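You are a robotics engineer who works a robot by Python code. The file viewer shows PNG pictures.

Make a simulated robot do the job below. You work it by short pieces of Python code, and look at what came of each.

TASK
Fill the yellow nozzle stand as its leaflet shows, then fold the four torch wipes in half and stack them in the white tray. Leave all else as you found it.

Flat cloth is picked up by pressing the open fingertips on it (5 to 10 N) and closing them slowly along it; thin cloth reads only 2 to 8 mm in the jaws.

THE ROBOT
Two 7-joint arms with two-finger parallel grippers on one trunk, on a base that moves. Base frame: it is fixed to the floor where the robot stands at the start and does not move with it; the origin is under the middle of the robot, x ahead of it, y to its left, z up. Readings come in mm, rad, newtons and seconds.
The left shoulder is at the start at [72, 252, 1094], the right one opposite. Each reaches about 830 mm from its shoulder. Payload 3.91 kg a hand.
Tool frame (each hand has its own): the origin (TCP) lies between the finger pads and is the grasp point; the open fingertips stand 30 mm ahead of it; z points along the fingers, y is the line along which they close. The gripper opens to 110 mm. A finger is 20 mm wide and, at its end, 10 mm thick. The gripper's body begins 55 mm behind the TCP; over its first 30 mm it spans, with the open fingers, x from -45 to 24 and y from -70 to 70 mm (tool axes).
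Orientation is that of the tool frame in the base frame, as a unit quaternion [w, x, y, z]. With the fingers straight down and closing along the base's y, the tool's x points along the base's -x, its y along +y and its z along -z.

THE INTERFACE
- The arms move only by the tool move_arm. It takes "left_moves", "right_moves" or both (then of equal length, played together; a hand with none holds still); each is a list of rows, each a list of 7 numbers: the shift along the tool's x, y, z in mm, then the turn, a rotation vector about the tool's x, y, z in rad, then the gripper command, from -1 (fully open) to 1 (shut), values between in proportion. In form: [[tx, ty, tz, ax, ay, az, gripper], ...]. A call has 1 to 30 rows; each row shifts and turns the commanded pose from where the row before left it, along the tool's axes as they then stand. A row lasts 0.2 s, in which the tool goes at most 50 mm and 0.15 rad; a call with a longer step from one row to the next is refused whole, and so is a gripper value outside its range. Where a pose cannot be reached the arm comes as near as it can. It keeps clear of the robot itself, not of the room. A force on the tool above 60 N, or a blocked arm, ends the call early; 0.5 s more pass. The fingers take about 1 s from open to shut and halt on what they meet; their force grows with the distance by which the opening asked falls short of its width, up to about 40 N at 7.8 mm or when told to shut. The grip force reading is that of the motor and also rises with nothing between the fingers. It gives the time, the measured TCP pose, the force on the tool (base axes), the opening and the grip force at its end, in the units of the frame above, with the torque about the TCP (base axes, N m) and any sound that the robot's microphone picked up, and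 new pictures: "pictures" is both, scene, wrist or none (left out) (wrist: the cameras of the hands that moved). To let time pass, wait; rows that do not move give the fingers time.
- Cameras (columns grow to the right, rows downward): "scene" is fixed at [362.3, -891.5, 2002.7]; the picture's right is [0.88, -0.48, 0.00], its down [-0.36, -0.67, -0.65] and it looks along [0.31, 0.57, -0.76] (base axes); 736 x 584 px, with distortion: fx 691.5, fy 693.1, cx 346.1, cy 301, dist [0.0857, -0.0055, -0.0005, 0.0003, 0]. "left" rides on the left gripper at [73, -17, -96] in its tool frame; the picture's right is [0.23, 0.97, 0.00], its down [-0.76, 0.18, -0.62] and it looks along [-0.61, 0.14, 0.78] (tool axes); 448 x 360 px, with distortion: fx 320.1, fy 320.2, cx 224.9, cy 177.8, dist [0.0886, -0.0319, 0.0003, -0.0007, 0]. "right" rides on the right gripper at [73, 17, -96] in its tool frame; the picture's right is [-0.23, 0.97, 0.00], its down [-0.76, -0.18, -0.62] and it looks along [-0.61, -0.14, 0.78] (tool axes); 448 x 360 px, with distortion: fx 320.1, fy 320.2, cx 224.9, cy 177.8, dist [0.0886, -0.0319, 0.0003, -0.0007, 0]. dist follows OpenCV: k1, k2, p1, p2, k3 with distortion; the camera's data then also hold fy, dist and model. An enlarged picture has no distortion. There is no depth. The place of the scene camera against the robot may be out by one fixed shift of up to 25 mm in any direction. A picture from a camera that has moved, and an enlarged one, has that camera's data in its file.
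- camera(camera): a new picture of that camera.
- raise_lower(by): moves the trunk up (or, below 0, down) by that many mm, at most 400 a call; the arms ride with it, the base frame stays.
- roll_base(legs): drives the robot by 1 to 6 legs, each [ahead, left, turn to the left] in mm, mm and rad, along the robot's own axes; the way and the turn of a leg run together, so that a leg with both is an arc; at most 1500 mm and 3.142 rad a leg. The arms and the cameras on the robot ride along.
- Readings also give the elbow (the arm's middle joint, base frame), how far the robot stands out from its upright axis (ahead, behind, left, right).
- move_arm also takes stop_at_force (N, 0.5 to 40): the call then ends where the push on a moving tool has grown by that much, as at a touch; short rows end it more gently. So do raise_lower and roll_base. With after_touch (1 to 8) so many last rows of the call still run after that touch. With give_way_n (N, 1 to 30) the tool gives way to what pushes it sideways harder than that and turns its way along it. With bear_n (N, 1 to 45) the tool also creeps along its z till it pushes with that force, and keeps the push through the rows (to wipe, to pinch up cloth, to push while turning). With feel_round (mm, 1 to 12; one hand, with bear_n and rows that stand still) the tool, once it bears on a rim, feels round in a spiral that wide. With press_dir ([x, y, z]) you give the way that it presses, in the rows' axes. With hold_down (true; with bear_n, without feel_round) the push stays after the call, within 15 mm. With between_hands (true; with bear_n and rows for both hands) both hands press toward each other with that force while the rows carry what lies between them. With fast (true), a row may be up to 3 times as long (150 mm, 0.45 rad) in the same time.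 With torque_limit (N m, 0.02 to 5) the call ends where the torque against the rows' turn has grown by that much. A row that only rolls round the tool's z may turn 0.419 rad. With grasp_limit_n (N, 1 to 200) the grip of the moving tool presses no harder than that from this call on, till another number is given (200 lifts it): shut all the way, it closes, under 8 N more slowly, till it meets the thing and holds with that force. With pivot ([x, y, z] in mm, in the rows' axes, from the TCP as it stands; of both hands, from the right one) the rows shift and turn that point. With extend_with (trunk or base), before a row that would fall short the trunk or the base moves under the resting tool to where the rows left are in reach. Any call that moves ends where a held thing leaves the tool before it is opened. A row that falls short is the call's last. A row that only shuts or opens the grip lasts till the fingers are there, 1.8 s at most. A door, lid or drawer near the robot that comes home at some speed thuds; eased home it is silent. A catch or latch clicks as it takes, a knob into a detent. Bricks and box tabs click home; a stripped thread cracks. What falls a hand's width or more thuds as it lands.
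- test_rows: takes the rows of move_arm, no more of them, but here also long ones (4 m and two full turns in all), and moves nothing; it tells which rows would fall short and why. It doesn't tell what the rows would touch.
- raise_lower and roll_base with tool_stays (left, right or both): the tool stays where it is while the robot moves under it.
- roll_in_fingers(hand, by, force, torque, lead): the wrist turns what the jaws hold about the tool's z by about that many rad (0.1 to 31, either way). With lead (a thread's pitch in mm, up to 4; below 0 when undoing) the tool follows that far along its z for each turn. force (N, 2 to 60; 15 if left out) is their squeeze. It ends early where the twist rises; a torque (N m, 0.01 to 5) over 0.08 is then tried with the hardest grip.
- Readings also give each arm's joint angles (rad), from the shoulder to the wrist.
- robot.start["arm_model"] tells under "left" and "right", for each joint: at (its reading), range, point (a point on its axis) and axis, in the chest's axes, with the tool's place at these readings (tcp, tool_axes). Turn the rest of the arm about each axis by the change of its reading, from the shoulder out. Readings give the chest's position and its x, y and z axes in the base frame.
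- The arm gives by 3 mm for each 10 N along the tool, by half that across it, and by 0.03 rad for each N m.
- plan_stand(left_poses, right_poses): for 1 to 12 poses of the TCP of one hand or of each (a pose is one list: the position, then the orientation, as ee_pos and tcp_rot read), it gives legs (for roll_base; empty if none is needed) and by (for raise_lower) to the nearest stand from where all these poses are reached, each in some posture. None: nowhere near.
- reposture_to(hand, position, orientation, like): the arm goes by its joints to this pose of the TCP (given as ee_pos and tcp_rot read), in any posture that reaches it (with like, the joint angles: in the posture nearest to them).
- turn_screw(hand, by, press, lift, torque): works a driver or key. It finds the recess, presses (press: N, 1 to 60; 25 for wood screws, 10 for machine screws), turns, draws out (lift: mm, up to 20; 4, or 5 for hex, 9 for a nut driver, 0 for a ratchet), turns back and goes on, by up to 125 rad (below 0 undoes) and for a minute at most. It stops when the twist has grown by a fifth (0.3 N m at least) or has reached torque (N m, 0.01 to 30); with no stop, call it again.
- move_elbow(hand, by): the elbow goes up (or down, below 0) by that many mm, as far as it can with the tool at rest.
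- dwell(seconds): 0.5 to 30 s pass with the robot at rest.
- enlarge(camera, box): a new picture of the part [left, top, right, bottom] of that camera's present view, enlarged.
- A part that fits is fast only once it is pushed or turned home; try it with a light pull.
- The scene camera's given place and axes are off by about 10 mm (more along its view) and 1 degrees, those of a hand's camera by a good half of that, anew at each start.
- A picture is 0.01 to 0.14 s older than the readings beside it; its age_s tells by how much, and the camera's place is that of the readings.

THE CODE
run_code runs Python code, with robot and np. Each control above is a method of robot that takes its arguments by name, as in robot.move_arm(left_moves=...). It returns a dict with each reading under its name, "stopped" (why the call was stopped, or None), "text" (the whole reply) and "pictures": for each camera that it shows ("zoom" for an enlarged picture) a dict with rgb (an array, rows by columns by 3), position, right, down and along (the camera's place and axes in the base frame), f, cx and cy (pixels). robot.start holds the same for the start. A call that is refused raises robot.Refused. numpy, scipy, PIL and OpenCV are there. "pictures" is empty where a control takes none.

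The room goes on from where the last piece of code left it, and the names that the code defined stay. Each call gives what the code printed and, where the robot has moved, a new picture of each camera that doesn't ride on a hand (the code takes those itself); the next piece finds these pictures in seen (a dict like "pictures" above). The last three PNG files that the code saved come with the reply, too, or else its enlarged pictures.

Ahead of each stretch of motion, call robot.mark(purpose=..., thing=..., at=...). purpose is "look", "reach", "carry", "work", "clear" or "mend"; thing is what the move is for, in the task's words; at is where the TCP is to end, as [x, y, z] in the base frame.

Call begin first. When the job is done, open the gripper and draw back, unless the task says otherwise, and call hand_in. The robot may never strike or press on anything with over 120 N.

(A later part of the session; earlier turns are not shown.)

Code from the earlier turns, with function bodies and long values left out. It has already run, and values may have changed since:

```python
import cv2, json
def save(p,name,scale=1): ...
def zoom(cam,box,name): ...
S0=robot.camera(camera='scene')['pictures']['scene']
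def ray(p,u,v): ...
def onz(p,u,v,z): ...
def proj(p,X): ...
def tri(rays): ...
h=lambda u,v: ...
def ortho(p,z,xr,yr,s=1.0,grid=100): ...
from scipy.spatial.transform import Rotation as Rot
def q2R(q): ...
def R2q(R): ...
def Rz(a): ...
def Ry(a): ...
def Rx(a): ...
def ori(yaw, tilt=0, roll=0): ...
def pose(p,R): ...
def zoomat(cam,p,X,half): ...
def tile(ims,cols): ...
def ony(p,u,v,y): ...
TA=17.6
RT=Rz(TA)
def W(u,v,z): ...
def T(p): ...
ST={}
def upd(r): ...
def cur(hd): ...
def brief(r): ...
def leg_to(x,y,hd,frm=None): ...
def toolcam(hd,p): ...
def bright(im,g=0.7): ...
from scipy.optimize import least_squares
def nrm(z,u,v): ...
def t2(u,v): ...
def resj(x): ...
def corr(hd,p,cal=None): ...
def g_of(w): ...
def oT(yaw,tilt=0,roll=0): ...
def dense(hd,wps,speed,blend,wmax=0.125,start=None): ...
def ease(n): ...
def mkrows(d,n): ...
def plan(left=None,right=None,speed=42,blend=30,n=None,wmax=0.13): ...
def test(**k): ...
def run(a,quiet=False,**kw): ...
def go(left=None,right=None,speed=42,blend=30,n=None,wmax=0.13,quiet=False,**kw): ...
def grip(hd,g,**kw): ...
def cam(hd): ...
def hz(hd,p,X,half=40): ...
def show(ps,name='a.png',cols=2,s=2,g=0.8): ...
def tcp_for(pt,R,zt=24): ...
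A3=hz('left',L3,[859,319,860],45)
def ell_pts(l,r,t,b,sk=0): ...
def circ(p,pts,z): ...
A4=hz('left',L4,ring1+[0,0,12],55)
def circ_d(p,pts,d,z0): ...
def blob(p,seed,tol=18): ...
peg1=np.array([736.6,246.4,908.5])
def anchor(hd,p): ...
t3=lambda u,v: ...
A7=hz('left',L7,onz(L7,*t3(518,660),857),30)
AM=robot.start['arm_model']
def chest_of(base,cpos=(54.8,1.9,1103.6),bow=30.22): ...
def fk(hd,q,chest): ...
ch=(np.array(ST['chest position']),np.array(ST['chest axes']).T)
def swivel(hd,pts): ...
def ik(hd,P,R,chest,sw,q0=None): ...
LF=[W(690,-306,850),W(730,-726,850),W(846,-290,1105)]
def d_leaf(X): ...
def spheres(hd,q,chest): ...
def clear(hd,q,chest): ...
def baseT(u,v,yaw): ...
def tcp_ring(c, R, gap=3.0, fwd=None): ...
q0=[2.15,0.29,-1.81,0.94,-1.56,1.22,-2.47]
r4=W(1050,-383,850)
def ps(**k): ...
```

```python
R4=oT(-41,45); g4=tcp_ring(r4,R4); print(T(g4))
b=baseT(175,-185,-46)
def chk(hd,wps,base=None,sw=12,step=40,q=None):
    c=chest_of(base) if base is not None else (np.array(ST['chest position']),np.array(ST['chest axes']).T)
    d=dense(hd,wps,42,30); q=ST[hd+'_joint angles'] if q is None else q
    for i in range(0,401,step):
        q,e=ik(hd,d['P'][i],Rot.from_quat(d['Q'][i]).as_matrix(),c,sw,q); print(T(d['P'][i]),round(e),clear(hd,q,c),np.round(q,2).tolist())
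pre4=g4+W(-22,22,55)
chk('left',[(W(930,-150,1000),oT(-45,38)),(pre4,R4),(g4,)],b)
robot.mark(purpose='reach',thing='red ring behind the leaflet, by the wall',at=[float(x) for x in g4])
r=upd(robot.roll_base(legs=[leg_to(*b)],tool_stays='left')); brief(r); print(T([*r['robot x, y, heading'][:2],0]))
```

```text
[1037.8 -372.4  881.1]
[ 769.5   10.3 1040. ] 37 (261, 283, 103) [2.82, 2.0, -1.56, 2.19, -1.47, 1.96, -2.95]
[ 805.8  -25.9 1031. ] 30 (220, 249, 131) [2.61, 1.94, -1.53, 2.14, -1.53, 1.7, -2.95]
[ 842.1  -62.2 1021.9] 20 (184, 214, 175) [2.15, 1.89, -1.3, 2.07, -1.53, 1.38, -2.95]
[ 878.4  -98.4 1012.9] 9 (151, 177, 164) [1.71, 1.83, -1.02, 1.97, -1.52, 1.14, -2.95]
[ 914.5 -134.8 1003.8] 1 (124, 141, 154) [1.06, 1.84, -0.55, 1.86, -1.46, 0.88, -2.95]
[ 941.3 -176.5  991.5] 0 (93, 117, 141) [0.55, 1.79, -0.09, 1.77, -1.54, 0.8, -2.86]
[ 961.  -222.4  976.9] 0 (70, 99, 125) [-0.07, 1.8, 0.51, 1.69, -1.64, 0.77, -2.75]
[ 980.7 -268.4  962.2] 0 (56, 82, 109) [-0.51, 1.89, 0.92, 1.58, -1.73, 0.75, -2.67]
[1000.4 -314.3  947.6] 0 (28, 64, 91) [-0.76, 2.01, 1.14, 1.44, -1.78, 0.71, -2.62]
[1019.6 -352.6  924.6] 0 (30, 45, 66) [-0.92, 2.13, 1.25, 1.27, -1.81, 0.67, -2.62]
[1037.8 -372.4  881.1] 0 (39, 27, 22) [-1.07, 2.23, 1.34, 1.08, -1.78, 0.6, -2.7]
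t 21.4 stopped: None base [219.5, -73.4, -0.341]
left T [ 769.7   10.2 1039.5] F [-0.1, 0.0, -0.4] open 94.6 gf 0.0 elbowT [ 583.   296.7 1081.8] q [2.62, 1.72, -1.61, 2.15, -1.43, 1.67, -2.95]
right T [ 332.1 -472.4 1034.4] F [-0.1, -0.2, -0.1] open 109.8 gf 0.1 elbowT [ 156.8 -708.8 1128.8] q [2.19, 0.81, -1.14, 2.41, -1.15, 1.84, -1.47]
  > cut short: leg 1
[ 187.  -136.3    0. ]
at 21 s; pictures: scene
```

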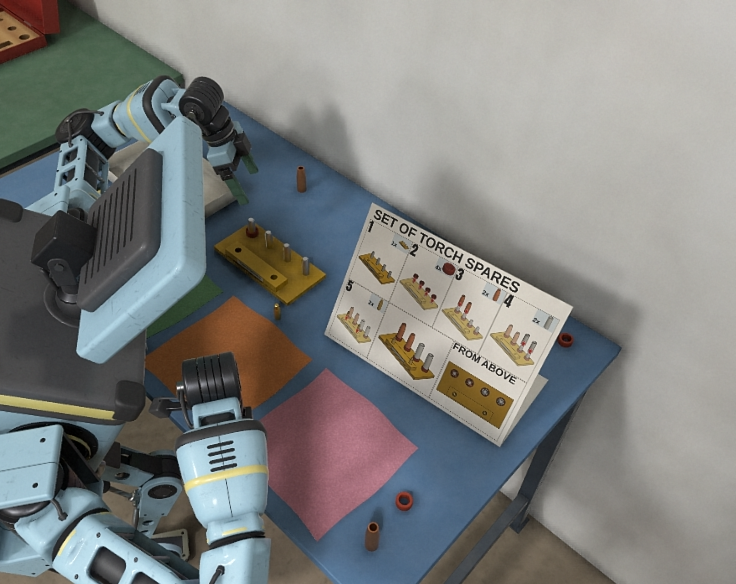

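```python
wp=[(W(900,-130,1005),oT(-40,38)),(pre4,R4),(g4,)]
chk('left',wp,None,sw=0,step=50)
test(left=wp)
for bb in [(175,-185,-46),(180,-220,-44),(175,-160,-47)]:
    c=chest_of(baseT(*bb))
    for sw in (-20,0,20):
        q,e=ik('left',g4,R4,c,sw,ST['left_joint angles']); q2,e2=ik('left',pre4,R4,c,sw,q); print(bb,sw,round(e),clear('left',q,c),clear('left',q2,c),np.round(q,2).tolist())
```

```text
[ 769.7   10.2 1039.5] 2 (280, 268, 185) [2.05, 1.74, -1.11, 2.15, -1.39, 1.57, -2.95]
[ 812.9  -36.3 1028.1] 0 (225, 232, 182) [1.03, 1.75, -0.27, 2.08, -1.44, 1.26, -2.87]
[ 856.1  -82.8 1016.6] 0 (172, 197, 168) [2.92, 1.47, -2.17, 2.0, -1.64, 1.22, -2.73]
[ 897.8 -130.2 1004.5] 0 (123, 164, 154) [2.52, 1.34, -1.87, 1.89, -1.77, 1.07, -2.6]
[ 928.5 -184.2  988.1] 0 (79, 135, 137) [2.26, 1.19, -1.66, 1.74, -1.86, 1.02, -2.56]
[ 957.4 -239.2  970.8] 0 (58, 107, 119) [2.16, 1.02, -1.59, 1.55, -1.92, 0.97, -2.56]
[ 986.3 -294.3  953.6] 0 (33, 78, 99) [2.1, 0.84, -1.57, 1.32, -1.93, 0.89, -2.6]
[1014.6 -345.8  932.2] 0 (24, 50, 74) [2.05, 0.64, -1.56, 1.02, -1.9, 0.8, -2.7]
[1037.8 -372.4  881.1] 0 (33, 27, 22) [1.97, 0.45, -1.55, 0.66, -1.77, 0.68, -2.91]
14 rows: every row is in reach
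(175, -185, -46) -20 0 (45, 27, 22) (22, 49, 77) [1.65, 0.86, -0.98, 1.08, -2.13, 0.87, -2.86]
(175, -185, -46) 0 0 (42, 27, 22) (22, 49, 77) [1.9, 0.92, -1.48, 1.08, -1.92, 0.71, -2.75]
(175, -185, -46) 20 0 (35, 27, 22) (22, 49, 77) [2.18, 0.89, -2.0, 1.08, -1.69, 0.53, -2.67]
(180, -220, -44) -20 0 (45, 27, 22) (22, 49, 77) [1.61, 0.89, -0.95, 1.16, -2.12, 0.88, -2.88]
(180, -220, -44) 0 0 (42, 27, 22) (22, 49, 77) [1.89, 0.96, -1.48, 1.16, -1.92, 0.71, -2.76]
(180, -220, -44) 20 0 (34, 27, 22) (22, 49, 77) [2.2, 0.93, -2.02, 1.16, -1.7, 0.51, -2.68]
(175, -160, -47) -20 0 (46, 27, 22) (22, 49, 77) [1.68, 0.82, -1.0, 1.04, -2.15, 0.87, -2.85]
(175, -160, -47) 0 0 (43, 27, 22) (22, 49, 77) [1.91, 0.88, -1.49, 1.04, -1.93, 0.71, -2.73]
(175, -160, -47) 20 0 (36, 27, 22) (22, 49, 77) [2.17, 0.85, -1.99, 1.04, -1.68, 0.53, -2.66]
at 21 s; pictures: scene
```

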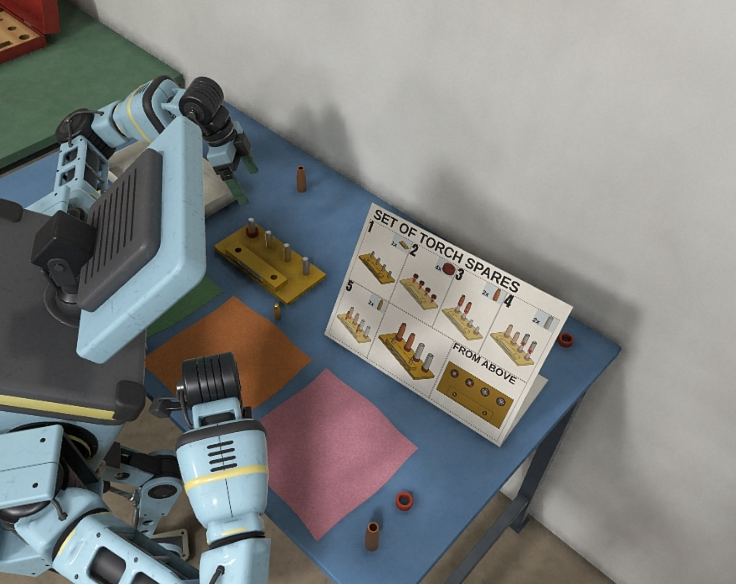

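```python
robot.mark(purpose='reach',thing='red ring behind the leaflet, by the wall',at=[float(x) for x in g4])
r=go(left=[(W(955,-215,965),R4,g_of(70))])
L8=cam('left'); A8=hz('left',L8,r4+[0,0,8],35); show([L8,A8])
ch=(np.array(ST['chest position']),np.array(ST['chest axes']).T); print(swivel('left',fk('left',ST['left_joint angles'],ch)[2]),clear('left',ST['left_joint angles'],ch))
```

```text
t 23.7 stopped: None base [219.5, -73.5, -0.341]
left T [ 955.2 -215.5  965.2] F [0.4, -1.0, -0.3] open 71.1 gf 0.1 elbowT [ 706.4  143.1 1118.1] q [2.28, 1.1, -1.79, 1.64, -1.93, 0.82, -2.5]
right T [ 331.9 -472.7 1034.6] F [-0.1, -0.2, -0.2] open 109.8 gf 0.1 elbowT [ 156.8 -708.8 1128.8] q [2.19, 0.81, -1.14, 2.41, -1.15, 1.84, -1.47]
  > left joints allow a turn about the tool's z of: [0.524, -5.585]
5.763790203465283 (76, 109, 106)
at 24 s; pictures: scene, a.png
```

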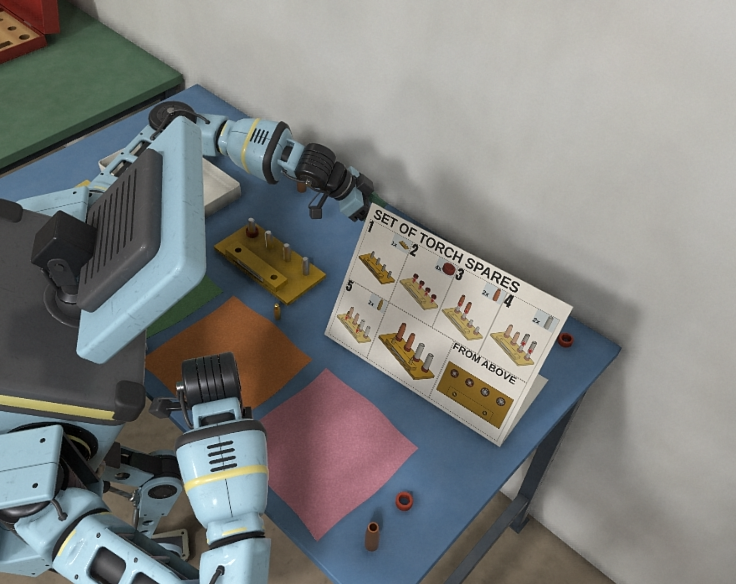

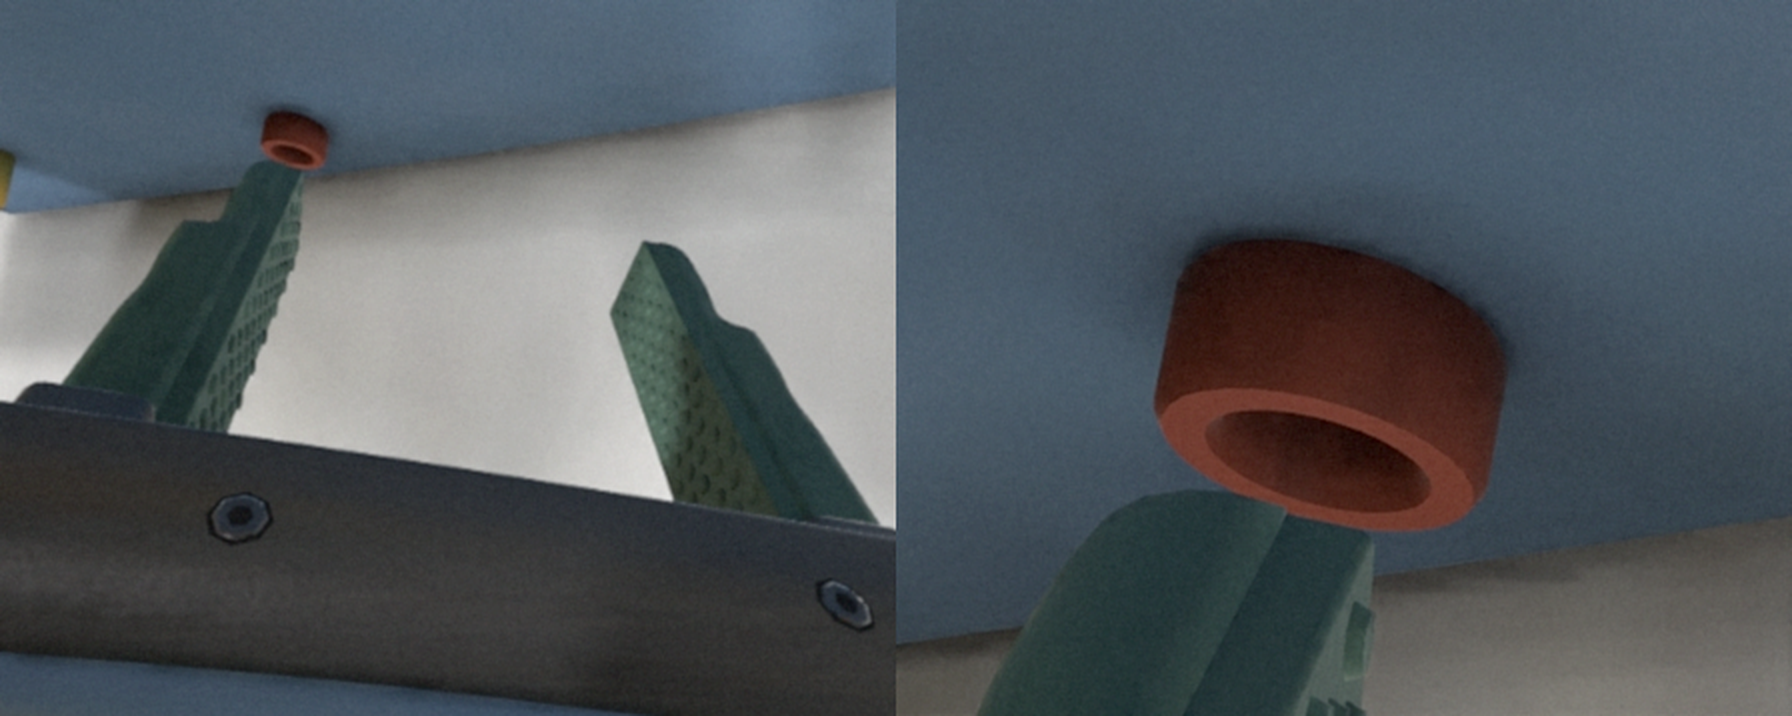

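```python
B8=corr('left',robot.enlarge(camera='left',box=[0,60,75,120])['pictures']['zoom']); show([B8])
pts=ell_pts(1205-896,1430-896,410,513,0.35)
for z in (858,861,864,867): c,d=circ(A8,pts,z); print(T(c),round(d,2))
print(T(tri([ray(A8,*h(1317-896,461)),ray(A7,*h(440,402))])[0]))
print('tip2',T(onz(L8,*h(2,152),850)))
print('wall',T(onz(L8,*h(305,178),850)),T(onz(L8,*h(890,91),850)),T(onz(L8,*h(10,212),850)))
```

```text
[1066.7 -402.6  858. ] 22.99
[1061.7 -396.8  861. ] 22.44
[1056.8 -391.   864. ] 21.9
[1051.9 -385.2  867. ] 21.36
[1049.4 -381.1  867. ]
tip2 [1033.1 -622.6  850. ]
wall [1104.3 -433.7  850. ] [1098.4 -158.8  850. ] [1108.6 -783.   850. ]
at 24 s; pictures: a.png
```

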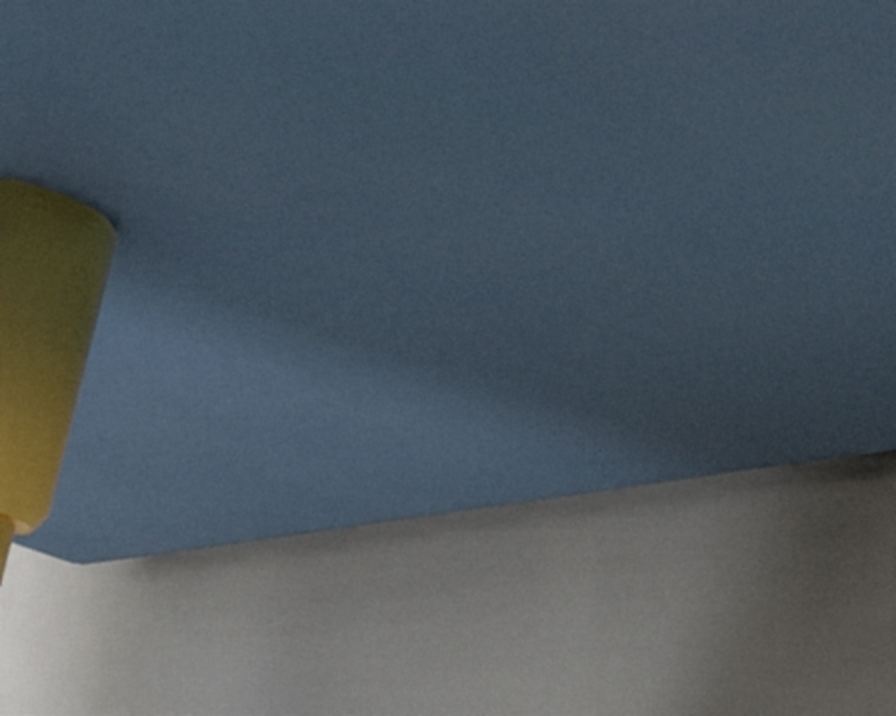

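```python
r4=W(1052,-385,850); g4=tcp_ring(r4,R4); pre4=g4+W(-20,26,36)
chk('left',[(pre4,R4),(g4,)],None,sw=6,step=100)
r=go(left=[(pre4,R4,g_of(52))],speed=34)
L9=cam('left'); A9=hz('left',L9,r4+[0,0,8],45); show([L9,A9])
zoom('scene',[300,150,440,260],'b.png');
print(clear('left',ST['left_joint angles'],ch))
```

```text
[ 955.2 -215.5  965.2] 0 (76, 110, 107) [2.29, 1.1, -1.8, 1.64, -1.93, 0.82, -2.5]
[ 976.4 -259.1  949.4] 0 (65, 88, 91) [2.19, 0.96, -1.74, 1.47, -1.93, 0.8, -2.52]
[ 997.6 -302.8  933.6] 0 (39, 67, 75) [2.13, 0.8, -1.71, 1.26, -1.9, 0.76, -2.58]
[1018.8 -344.4  915.1] 0 (37, 46, 56) [2.08, 0.63, -1.68, 0.99, -1.83, 0.72, -2.7]
[1039.8 -374.4  881.1] 0 (30, 25, 22) [2.0, 0.43, -1.67, 0.62, -1.66, 0.64, -2.94]
t 25.7 stopped: None base [219.5, -73.5, -0.341]
left T [1019.3 -348.4  917.1] F [0.3, -0.1, -0.6] open 52.8 gf 0.1 elbowT [ 727.9  -20.  1092.1] q [2.12, 0.61, -1.77, 0.98, -1.77, 0.68, -2.69]
right T [ 331.8 -472.6 1034.6] F [-0.1, -0.2, 0.0] open 109.8 gf 0.1 elbowT [ 156.8 -708.8 1128.8] q [2.19, 0.81, -1.14, 2.41, -1.15, 1.84, -1.47]
  > left joints allow a turn about the tool's z of: [0.349, -5.934]
(35, 46, 57)
at 26 s; pictures: scene, a.png, b.png
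```

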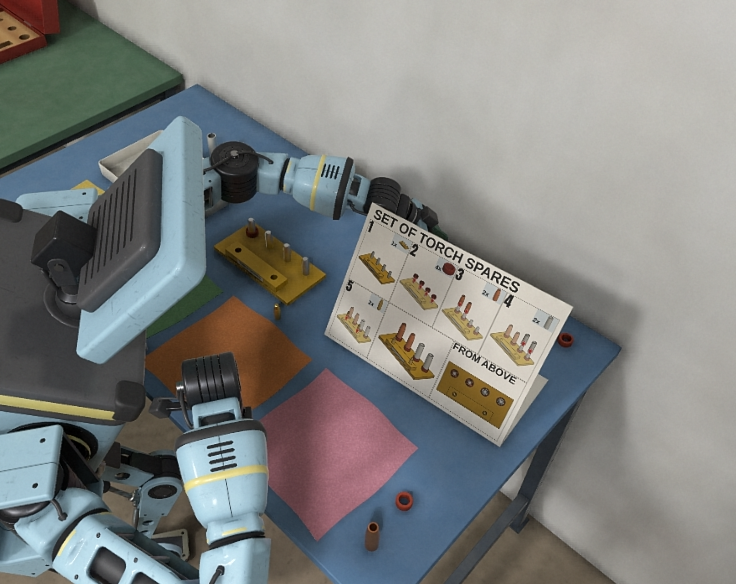

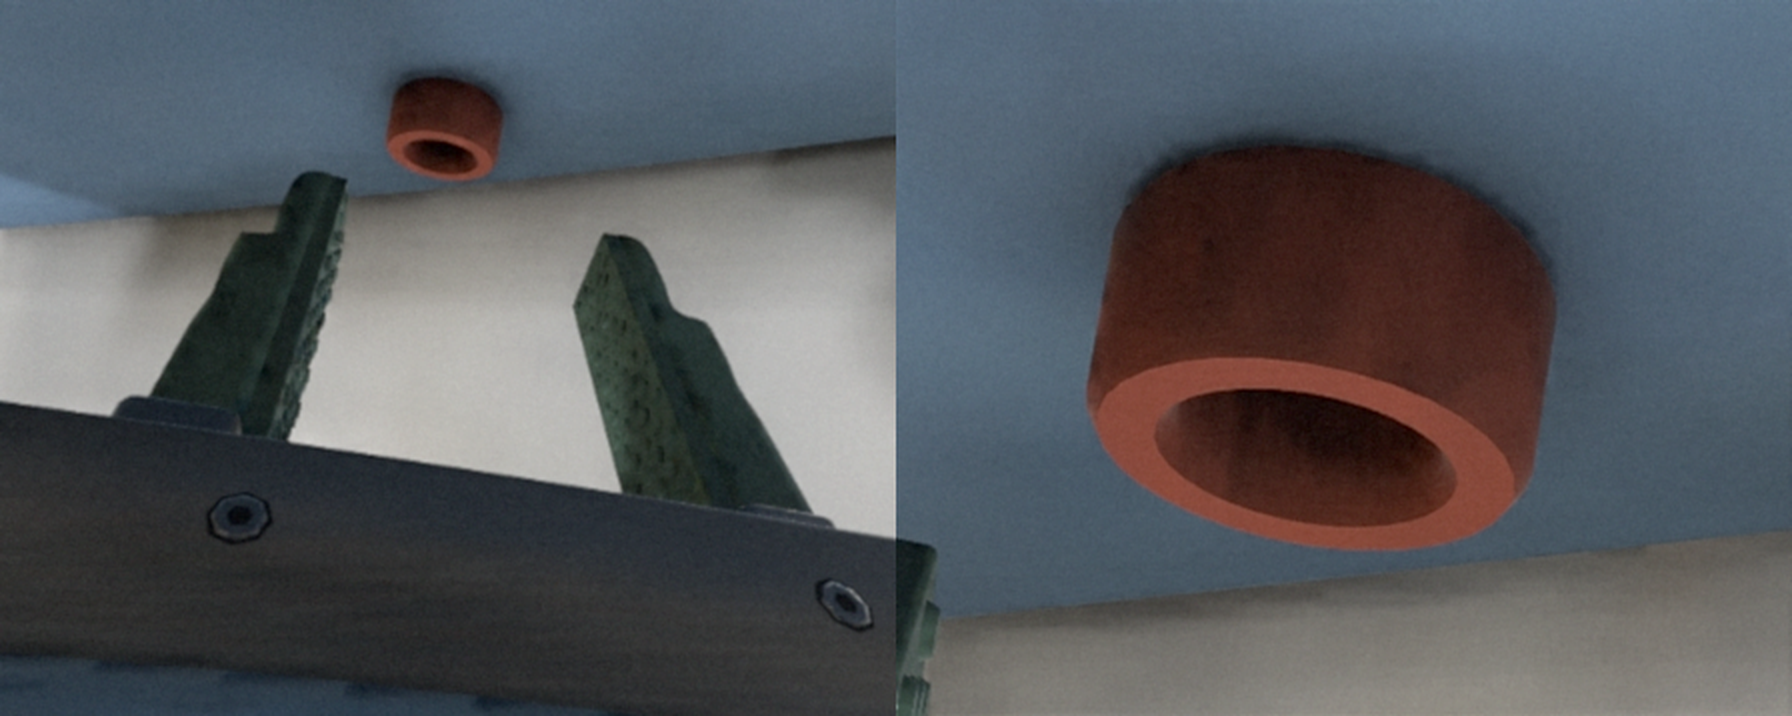

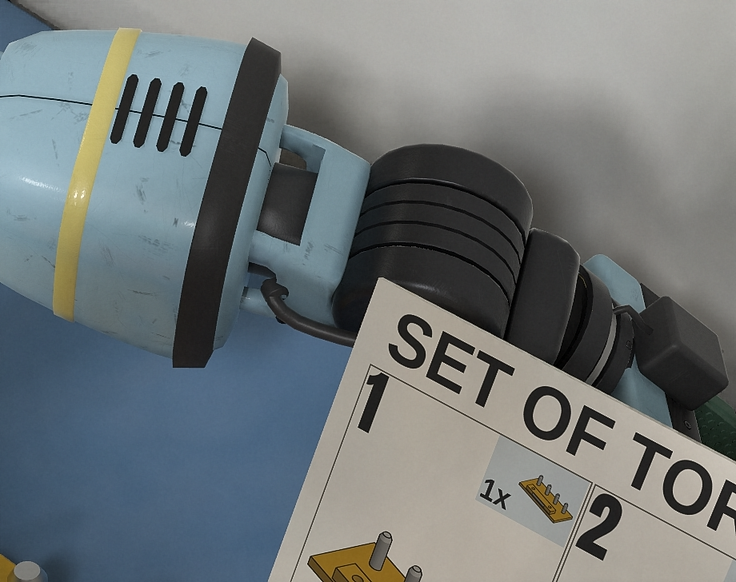

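```python
from scipy.ndimage import map_coordinates
def fitc(p,c0,radii,axis=(0,0,1),wins=(14,7,4),fixz=None,freer=False,draw=True,arcs=None):
    im=cv2.GaussianBlur(np.ascontiguousarray(p['rgb']).astype('float32'),(0,0),1.0)
    ax=np.array(axis,float);ax/=np.linalg.norm(ax); e1=np.cross(ax,[0,1,0]);e1/=np.linalg.norm(e1);e2=np.cross(ax,e1)
    th=np.linspace(0,2*np.pi,72,endpoint=False); U=np.outer(np.cos(th),e1)+np.outer(np.sin(th),e2); Tn=np.outer(-np.sin(th),e1)+np.outer(np.cos(th),e2)
    x=np.r_[np.array(c0,float),np.zeros(len(radii))]; H,Wd=im.shape[:2]
    def pts(x): return np.concatenate([x[:3]+(r+x[3+i])*U for i,r in enumerate(radii)])
    for w in wins:
        X=pts(x); uv=proj(p,X); t=proj(p,X+0.1*np.concatenate([Tn]*len(radii)))-uv; t/=np.linalg.norm(t,axis=1)[:,None]; n=np.c_[-t[:,1],t[:,0]]
        s=np.arange(-w,w+.01,.25); Q=uv[:,None]+s[None,:,None]*n[:,None]
        V=np.stack([map_coordinates(im[...,k],[Q[...,1],Q[...,0]],order=1,mode='nearest') for k in range(3)],-1)
        G=np.linalg.norm(V[:,4:]-V[:,:-4],axis=2)*np.exp(-0.5*(s[2:-2]/(1.2*w))**2); j=G.argmax(1); E=uv+s[2:-2][j][:,None]*n
        ok=(G.max(1)>2.5)&(uv[:,0]>2)&(uv[:,0]<Wd-3)&(uv[:,1]>2)&(uv[:,1]<H-3)
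        def res(y): return np.r_[(((proj(p,pts(y))-E)*n).sum(1))[ok],y[3:]*(0.01 if freer else 300),[(y[2]-fixz)*300] if fixz is not None else []]
        sol=least_squares(res,x,loss='cauchy',f_scale=0.8) if False else least_squares(lambda y:(lambda r:np.r_[np.sign(r[:ok.sum()])*np.sqrt(np.log1p((r[:ok.sum()]/max(w/5,.7))**2)),r[ok.sum():]])(res(y)),x); x=sol.x
    inl=(np.abs(res(x)[:ok.sum()])<1).sum()
    if draw:
        o=p.setdefault('ov',np.ascontiguousarray(p['rgb']).copy())
        for u,v in proj(p,pts(x)):
            if 0<=u<Wd-1 and 0<=v<H-1: o[int(round(v)),int(round(u))]=(0,255,0)
    return (x[:3],np.round(np.array(radii)+x[3:],2),inl) if freer else (x[:3],inl)
def ov(p): return {'rgb':p.get('ov',p['rgb'])}
np.set_printoptions(precision=2,suppress=True)
print('A3',fitc(A3,[861.5,314.4,863],[10,14],fixz=863,freer=True),fitc(A3,[861.5,314.4,863],[10,14]))
print('A4',fitc(A4,[861.6,314.1,863],[10,14],fixz=863,freer=True),fitc(A4,[861.5,314.1,863],[10,14]))
c0=circ_d(A9,ell_pts(1154-896,1456-896,389,528,0.3),20,864); c9=fitc(A9,c0,[10,14]); print(T(c0),T(c9[0]),c9[1])
c0=circ_d(A8,ell_pts(1205-896,1430-896,410,513,0.35),20,864); c8=fitc(A8,onz(A8,*h(1317-896,461),867),[10,14]); print(T(c8[0]),c8[1])
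print(T(tri([(A8['position'],(c8[0]-A8['position'])/np.linalg.norm(c8[0]-A8['position'])),(A9['position'],(c9[0]-A9['position'])/np.linalg.norm(c9[0]-A9['position']))])[0]))
np.set_printoptions(precision=1,suppress=True)
show([ov(A3),ov(A4),ov(A9),ov(A8)])
```

```text
A3 (array([861.54, 314.32, 863.  ]), array([10.11, 14.03]), np.int64(103)) (array([861.18, 314.2 , 863.63]), np.int64(93))
A4 (array([861.56, 314.28, 863.  ]), array([10.16, 14.06]), np.int64(112)) (array([860.97, 314.03, 863.65]), np.int64(97))
[1050.58 -385.77  865.84] [1052.61 -387.3   864.64] 141
[1052.42 -385.74  866.6 ] 141
[1054.79 -388.81  864.29]
at 26 s; pictures: a.png
```

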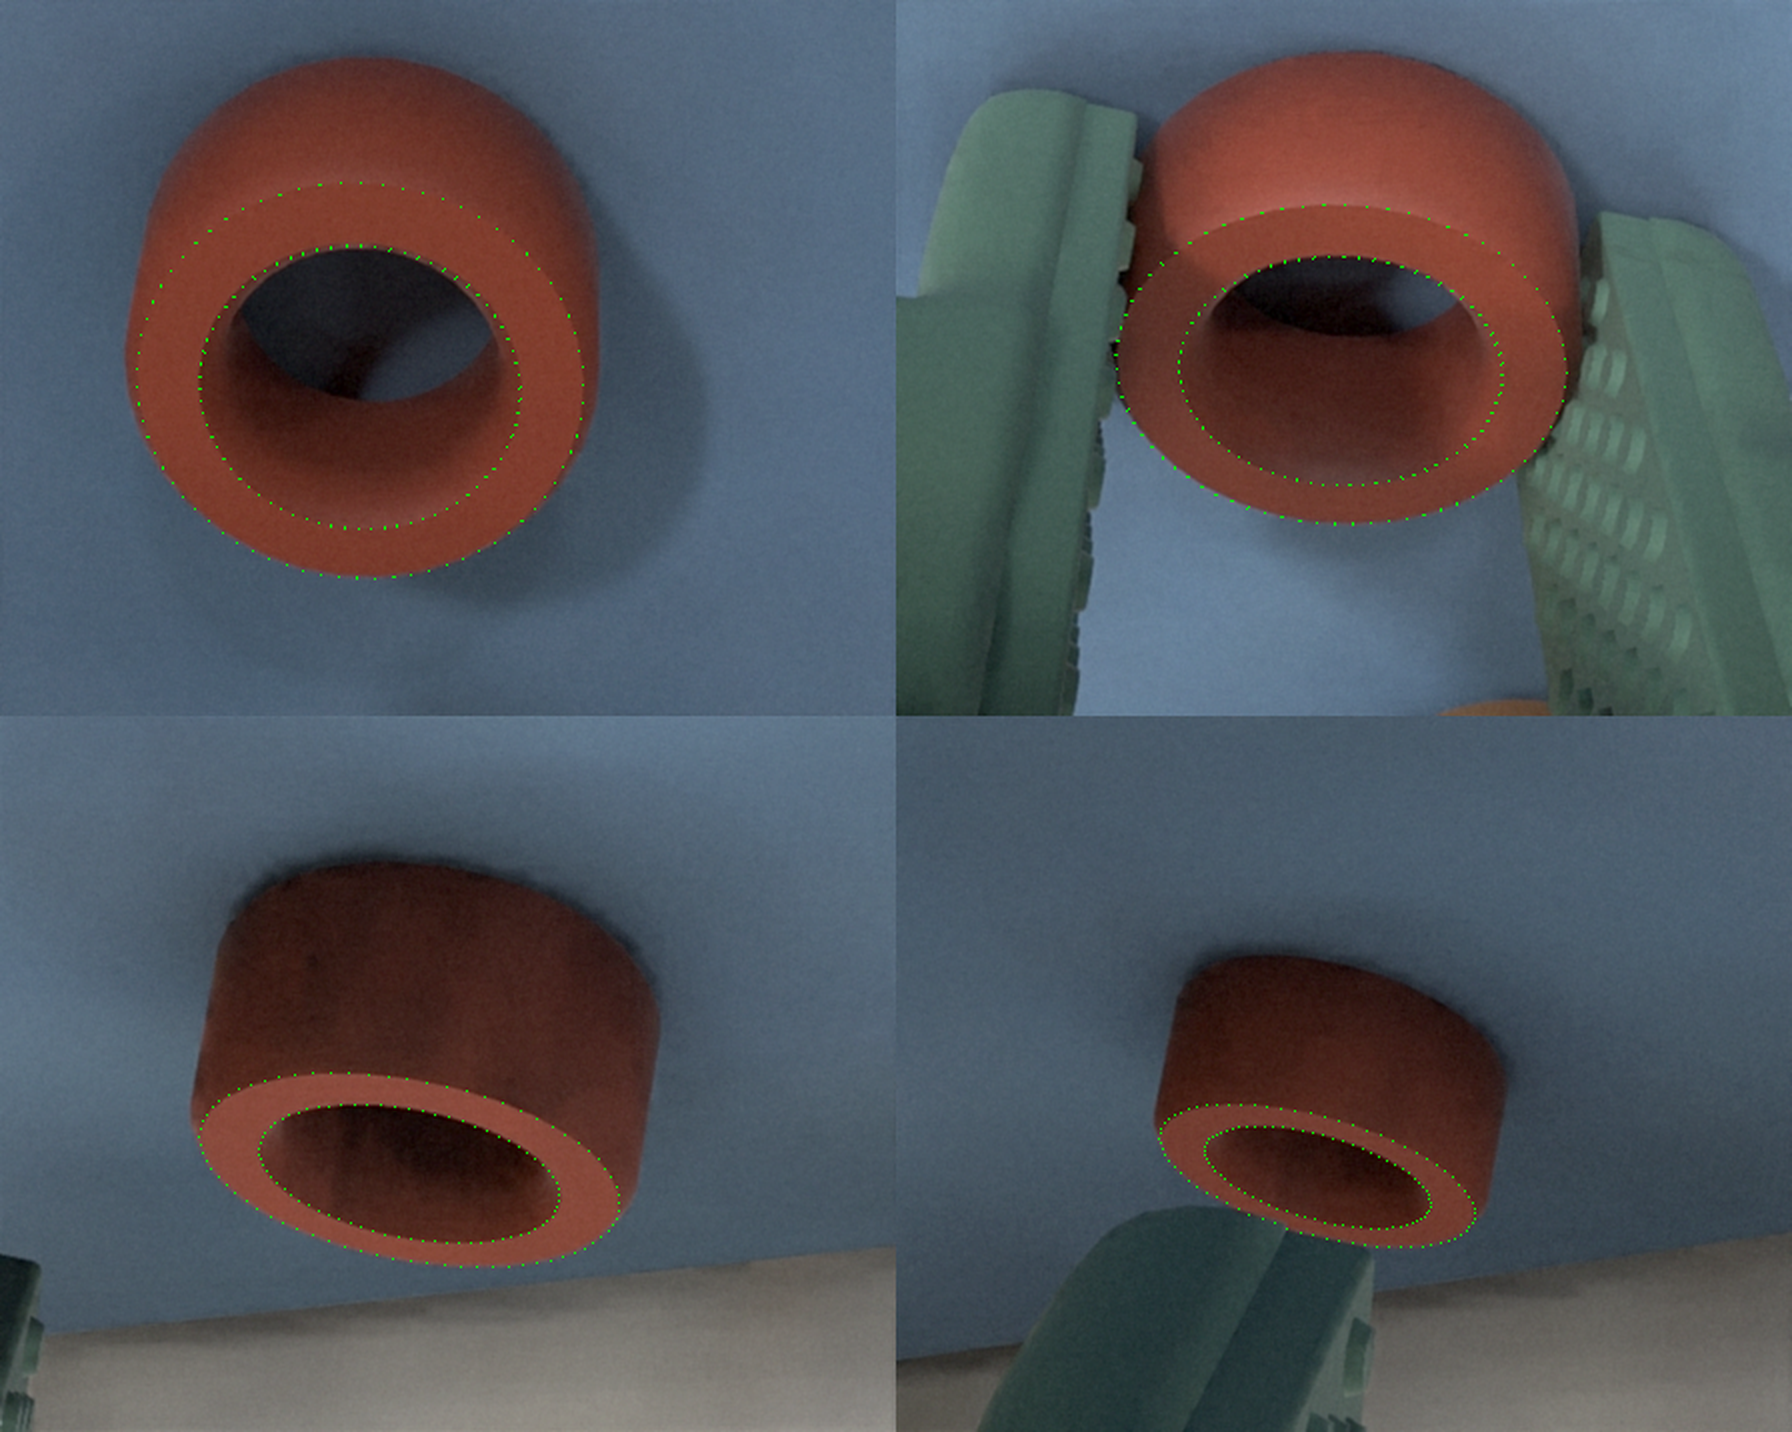

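```python
r4=c9[0]-[0,0,14]; R4=oT(-40.5,45); g4=tcp_ring(r4,R4,gap=2.2,fwd=0.5); anchor('left',A9)
wp=[(g4+W(-6,6,14),R4,g_of(46)),(g4,)]
a=plan(left=wp,speed=16,blend=8); t=robot.test_rows(**a)['text']; print(t)
if 'every row' in t:
    r=run(a); L=cam('left'); A=hz('left',L,r4+[0,0,8],55); c=fitc(A,r4+[0,0,14],[10,14]); print(c, A['Rt'].T@(c[0]-A['Pt']), T(A['Pt']),T(g4)); show([L,ov(A)])
```

```text
every row is in reach
t 27.1 stopped: None base [219.5, -73.5, -0.341]
left T [1041.  -376.2  881.4] F [0.2, -0.2, -0.4] open 46.0 gf 0.1 elbowT [ 711.7  -84.3 1061. ] q [2.01, 0.41, -1.7, 0.61, -1.65, 0.63, -2.92]
right T [ 331.8 -472.6 1034.6] F [-0.1, -0.2, 0.0] open 109.8 gf 0.0 elbowT [ 156.8 -708.8 1128.8] q [2.19, 0.81, -1.14, 2.41, -1.15, 1.84, -1.47]
  > left joints allow a turn about the tool's z of: [0.0, -5.934]
(array([1121. ,  -51.3,  864.2]), np.int64(140)) [ 0.4 -1.5 23.4] [1041.5 -376.1  881. ] [1041.3 -377.7  880.9]
at 27 s; pictures: scene, a.png
```

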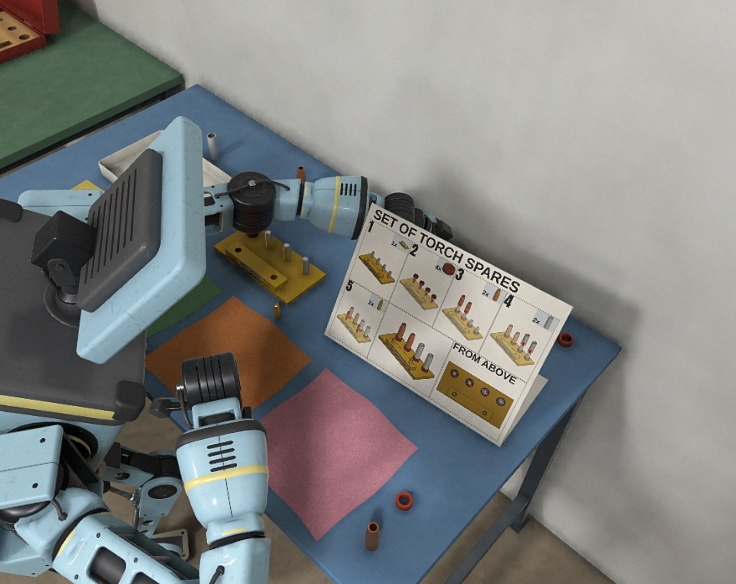

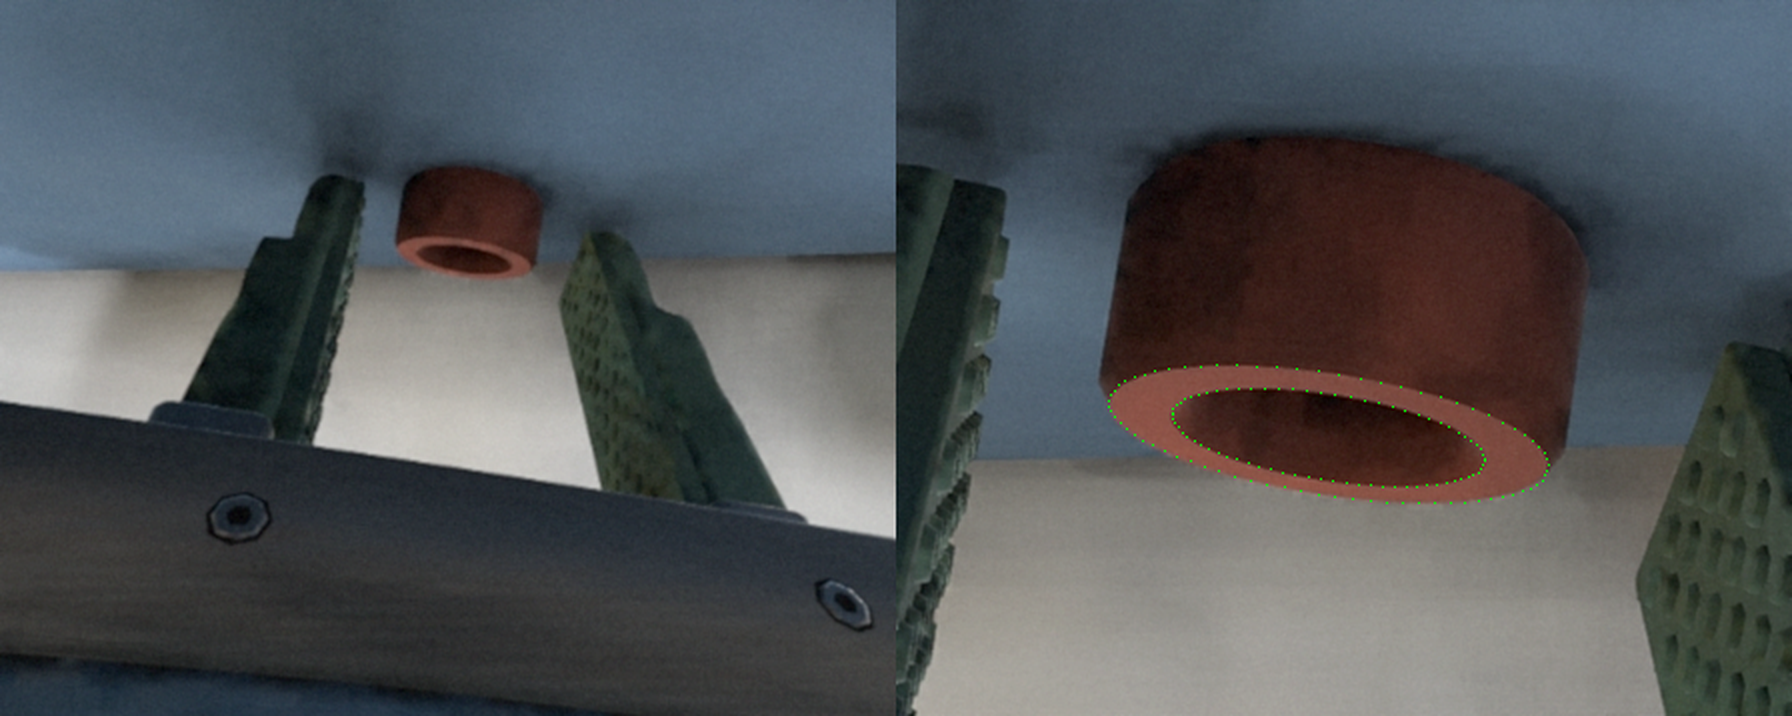

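```python
r=grip('left',1,grasp_limit_n=20)
L=cam('left'); A=hz('left',L,r4+[0,0,8],55); c=fitc(A,r4+[0,0,14],[10,14]); anchor('left',A)
rin=A['Rt'].T@(c[0]-[0,0,14]-A['Pt']); axin=A['Rt'].T@[0,0,1]; print(rin,axin,c); show([L,ov(A)])
PEG=[W(776.4,12.2-60.1*i,908.7) for i in range(4)]; print(T(peg1))
for i in (1,2,3):
  for yaw in (-20,-5):
    R=oT(yaw,45); q,e=ik('left',PEG[i]+[0,0,-46]-R@rin,R,ch,10,[2.3,1.1,-1.8,1.64,-1.9,0.8,-2.5]); print(i,yaw,round(e),clear('left',q,ch),np.round(q,2).tolist())
P=A['Pt']; Rp=oT(-15,45); hov=PEG[2]+[0,0,30]-Rp@rin
wp=[(P+W(-18,28,36),R4),(W(955,-215,975),R4),(W(860,-130,990),oT(-28,45)),(hov+[0,0,12],Rp),(hov,)]
chk('left',wp,None,sw=10,step=40); test(left=wp+[(hov-[0,0,78],)])
```

```text
t 28.0 stopped: None base [219.5, -73.5, -0.341]
left T [1041.5 -376.5  882.5] F [0.5, -0.7, -0.4] open 29.3 gf 12.1 elbowT [ 710.8  -86.9 1061.1] q [2.01, 0.4, -1.69, 0.58, -1.63, 0.64, -2.94]
right T [ 331.8 -472.8 1034.5] F [-0.2, -0.1, 0.1] open 109.8 gf 0.0 elbowT [ 156.8 -708.8 1128.8] q [2.19, 0.81, -1.14, 2.41, -1.15, 1.84, -1.47]
  > left joints allow a turn about the tool's z of: [0.0, -5.934]
[11.1 -0.3 33.5] [-0.7  0.  -0.7] (array([1121.7,  -50.2,  864.2]), np.int64(135))
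[776.6  12.1 908.5]
1 -20 21 (200, 283, 33) [1.9, 1.7, -1.66, 2.46, -2.53, 1.07, -1.8]
1 -5 23 (174, 281, 33) [2.75, 1.51, -2.52, 2.46, -2.55, 1.39, -1.47]
2 -20 11 (140, 292, 34) [2.55, 1.43, -2.31, 2.46, -2.57, 1.23, -1.58]
2 -5 5 (121, 299, 35) [2.3, 1.29, -2.06, 2.46, -2.53, 1.53, -1.29]
3 -20 0 (88, 302, 35) [2.26, 1.22, -2.0, 2.42, -2.55, 1.36, -1.45]
3 -5 0 (66, 302, 35) [2.21, 1.07, -1.94, 2.37, -2.48, 1.61, -1.2]
[1042.2 -376.7  881.8] 0 (24, 22, 23) [2.02, 0.4, -1.74, 0.57, -1.58, 0.63, -2.95]
[1025.2 -349.3  912.8] 0 (40, 39, 54) [2.11, 0.59, -1.76, 0.92, -1.75, 0.68, -2.72]
[1006.4 -314.2  932.5] 0 (35, 58, 74) [2.17, 0.75, -1.79, 1.18, -1.84, 0.72, -2.59]
[ 986.9 -276.6  948.6] 0 (51, 78, 90) [2.24, 0.89, -1.83, 1.38, -1.88, 0.75, -2.52]
[ 967.4 -239.   964.7] 0 (69, 97, 106) [2.34, 1.01, -1.9, 1.55, -1.89, 0.77, -2.48]
[ 942.4 -204.4  976.5] 0 (71, 122, 118) [2.46, 1.12, -1.99, 1.72, -1.94, 0.81, -2.39]
[ 909.3 -174.1  982.2] 0 (81, 155, 123) [2.62, 1.22, -2.13, 1.91, -2.03, 0.89, -2.22]
[ 875.7 -144.4  987.4] 0 (102, 188, 128) [2.85, 1.29, -2.34, 2.08, -2.1, 0.97, -2.07]
[ 836.9 -124.   988.1] 0 (120, 227, 129) [2.92, 1.38, -2.36, 2.24, -2.17, 1.13, -1.93]
[ 793.3 -112.2  984.8] 0 (136, 270, 126) [2.92, 1.41, -2.34, 2.41, -2.23, 1.31, -1.75]
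[ 761.2 -103.6  970.3] 17 (138, 288, 115) [2.92, 1.36, -2.38, 2.46, -2.25, 1.38, -1.6]
15 rows: left hand would fall short: row 13 (row 13: joint 4 at its end (1 is at the shoulder); short by 23.0 mm and 0.017 rad; another posture of the arm reaches the last pose; with extend_with the robot looks for a place from which the rows are in reach)
at 28 s; pictures: scene, a.png
```

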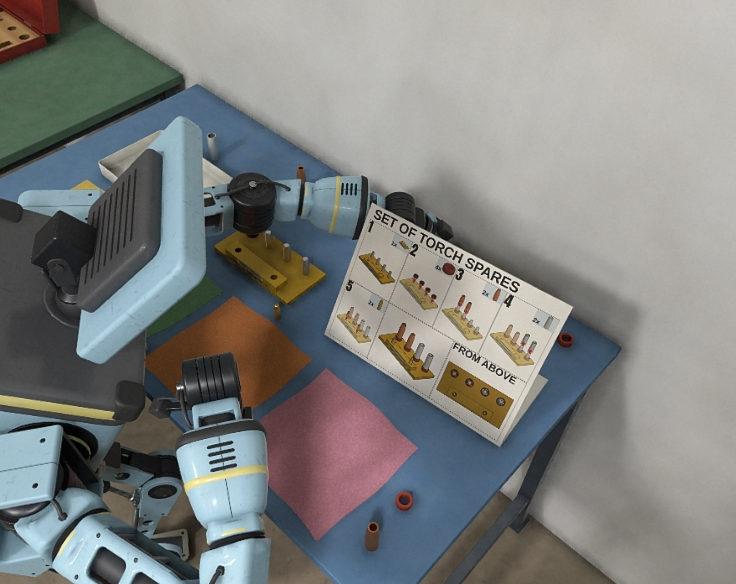

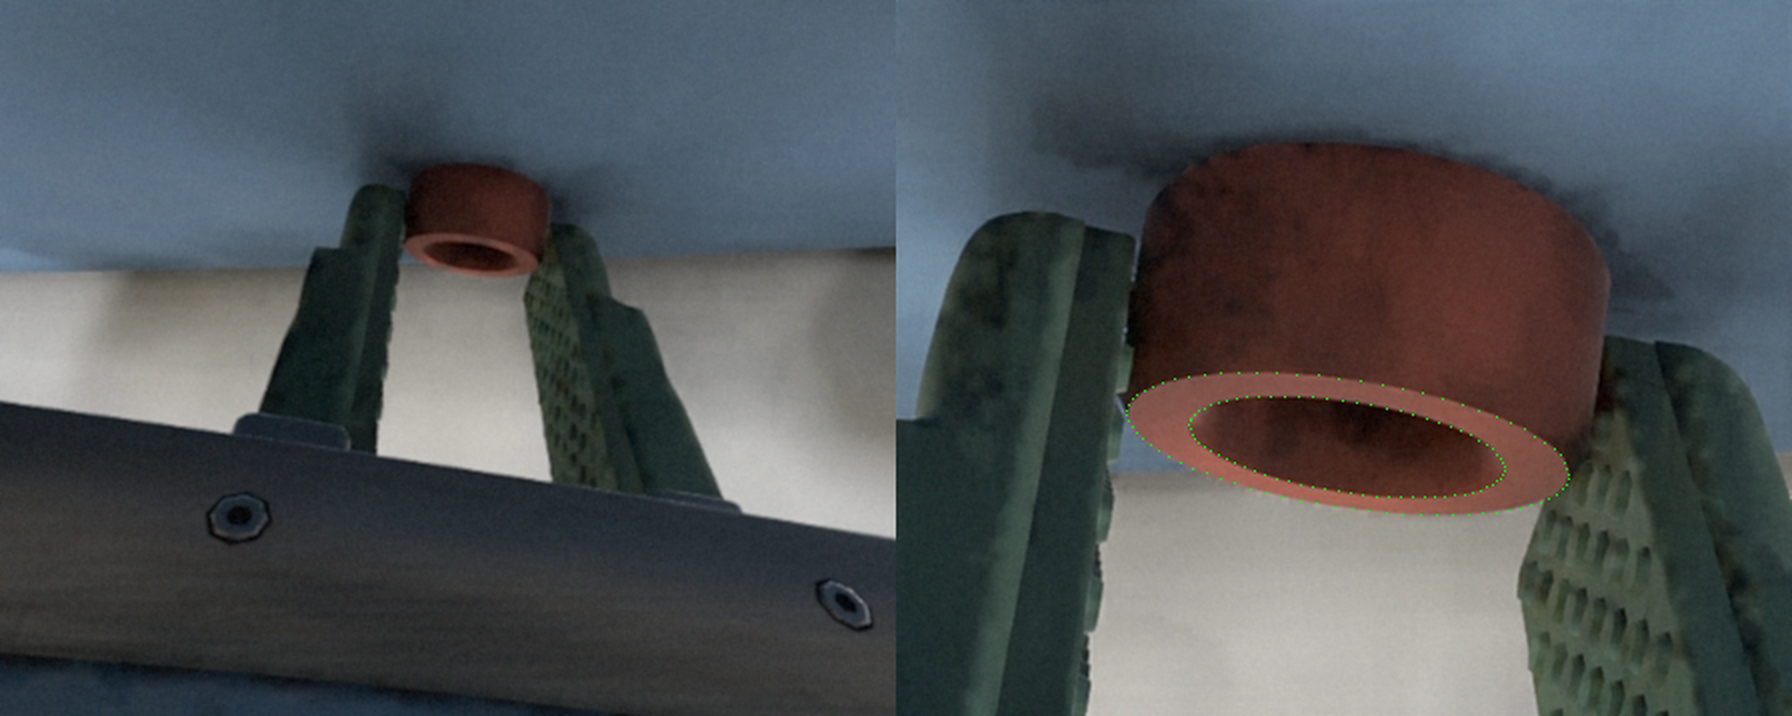

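```python
robot.mark(purpose='carry',thing='red ring to the third peg',at=[float(x) for x in PEG[2]+[0,0,-46]-Rp@rin])
wp=[(P+W(-18,28,36),R4),(W(962,-240,965),R4),(W(887,-185,980),oT(-27,45))]
chk('left',wp,None,sw=12,step=50)
r=go(left=wp,speed=36,blend=20)
r=upd(robot.roll_base(legs=[leg_to(*baseT(70,-200,-25))])); brief(r)
L=cam('left'); A=hz('left',L,L['Pt']+L['Rt']@rin,55); show([L,A])
```

```text
[1042.2 -376.7  881.8] 0 (24, 22, 23) [2.03, 0.39, -1.78, 0.57, -1.54, 0.62, -2.95]
[1029.3 -356.4  906.4] 0 (39, 35, 48) [2.1, 0.55, -1.8, 0.86, -1.69, 0.65, -2.75]
[1014.7 -332.1  924.6] 0 (33, 50, 66) [2.16, 0.67, -1.82, 1.07, -1.78, 0.68, -2.63]
[ 998.7 -304.1  937.1] 0 (36, 66, 78) [2.22, 0.78, -1.85, 1.25, -1.84, 0.71, -2.54]
[ 982.6 -276.   949.4] 0 (50, 82, 90) [2.28, 0.89, -1.89, 1.4, -1.88, 0.73, -2.49]
[ 965.4 -248.7  960.9] 0 (64, 99, 102) [2.36, 0.98, -1.94, 1.54, -1.91, 0.76, -2.43]
[ 942.1 -225.5  968.9] 0 (56, 122, 110) [2.44, 1.06, -2.0, 1.7, -1.99, 0.82, -2.28]
[ 914.6 -205.2  974.5] 0 (53, 149, 116) [2.53, 1.12, -2.07, 1.85, -2.09, 0.91, -2.1]
[ 887. -185.  980.] 0 (59, 177, 121) [2.63, 1.16, -2.14, 1.99, -2.15, 1.02, -1.94]
t 30.4 stopped: None base [219.5, -73.5, -0.341]
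left T [ 885.3 -184.7  979.3] F [0.6, -0.3, -0.6] open 28.9 gf 19.1 elbowT [ 690.2  175.4 1125. ] q [2.37, 1.21, -1.83, 2.0, -2.19, 1.11, -2.0]
right T [ 331.8 -472.8 1034.5] F [-0.2, -0.4, 0.1] open 109.8 gf 0.0 elbowT [ 156.1 -708.5 1129.2] q [2.19, 0.81, -1.14, 2.41, -1.15, 1.84, -1.47]
  > left joints allow a turn about the tool's z of: [1.047, -5.061]
t 32.2 stopped: None base [128.6, -168.7, -0.121]
left T [764.9 -98.8 978.5] F [0.6, 0.1, -0.7] open 28.9 gf 19.2 elbowT [ 498.2  211.3 1124.9] q [2.37, 1.21, -1.83, 2.0, -2.19, 1.11, -2.01]
right T [ 284.4 -496.7 1034.5] F [-0.4, -0.3, 0.0] open 109.8 gf 0.0 elbowT [ 162.  -765.7 1129. ] q [2.19, 0.81, -1.14, 2.41, -1.15, 1.84, -1.47]
at 32 s; pictures: scene, a.png
```

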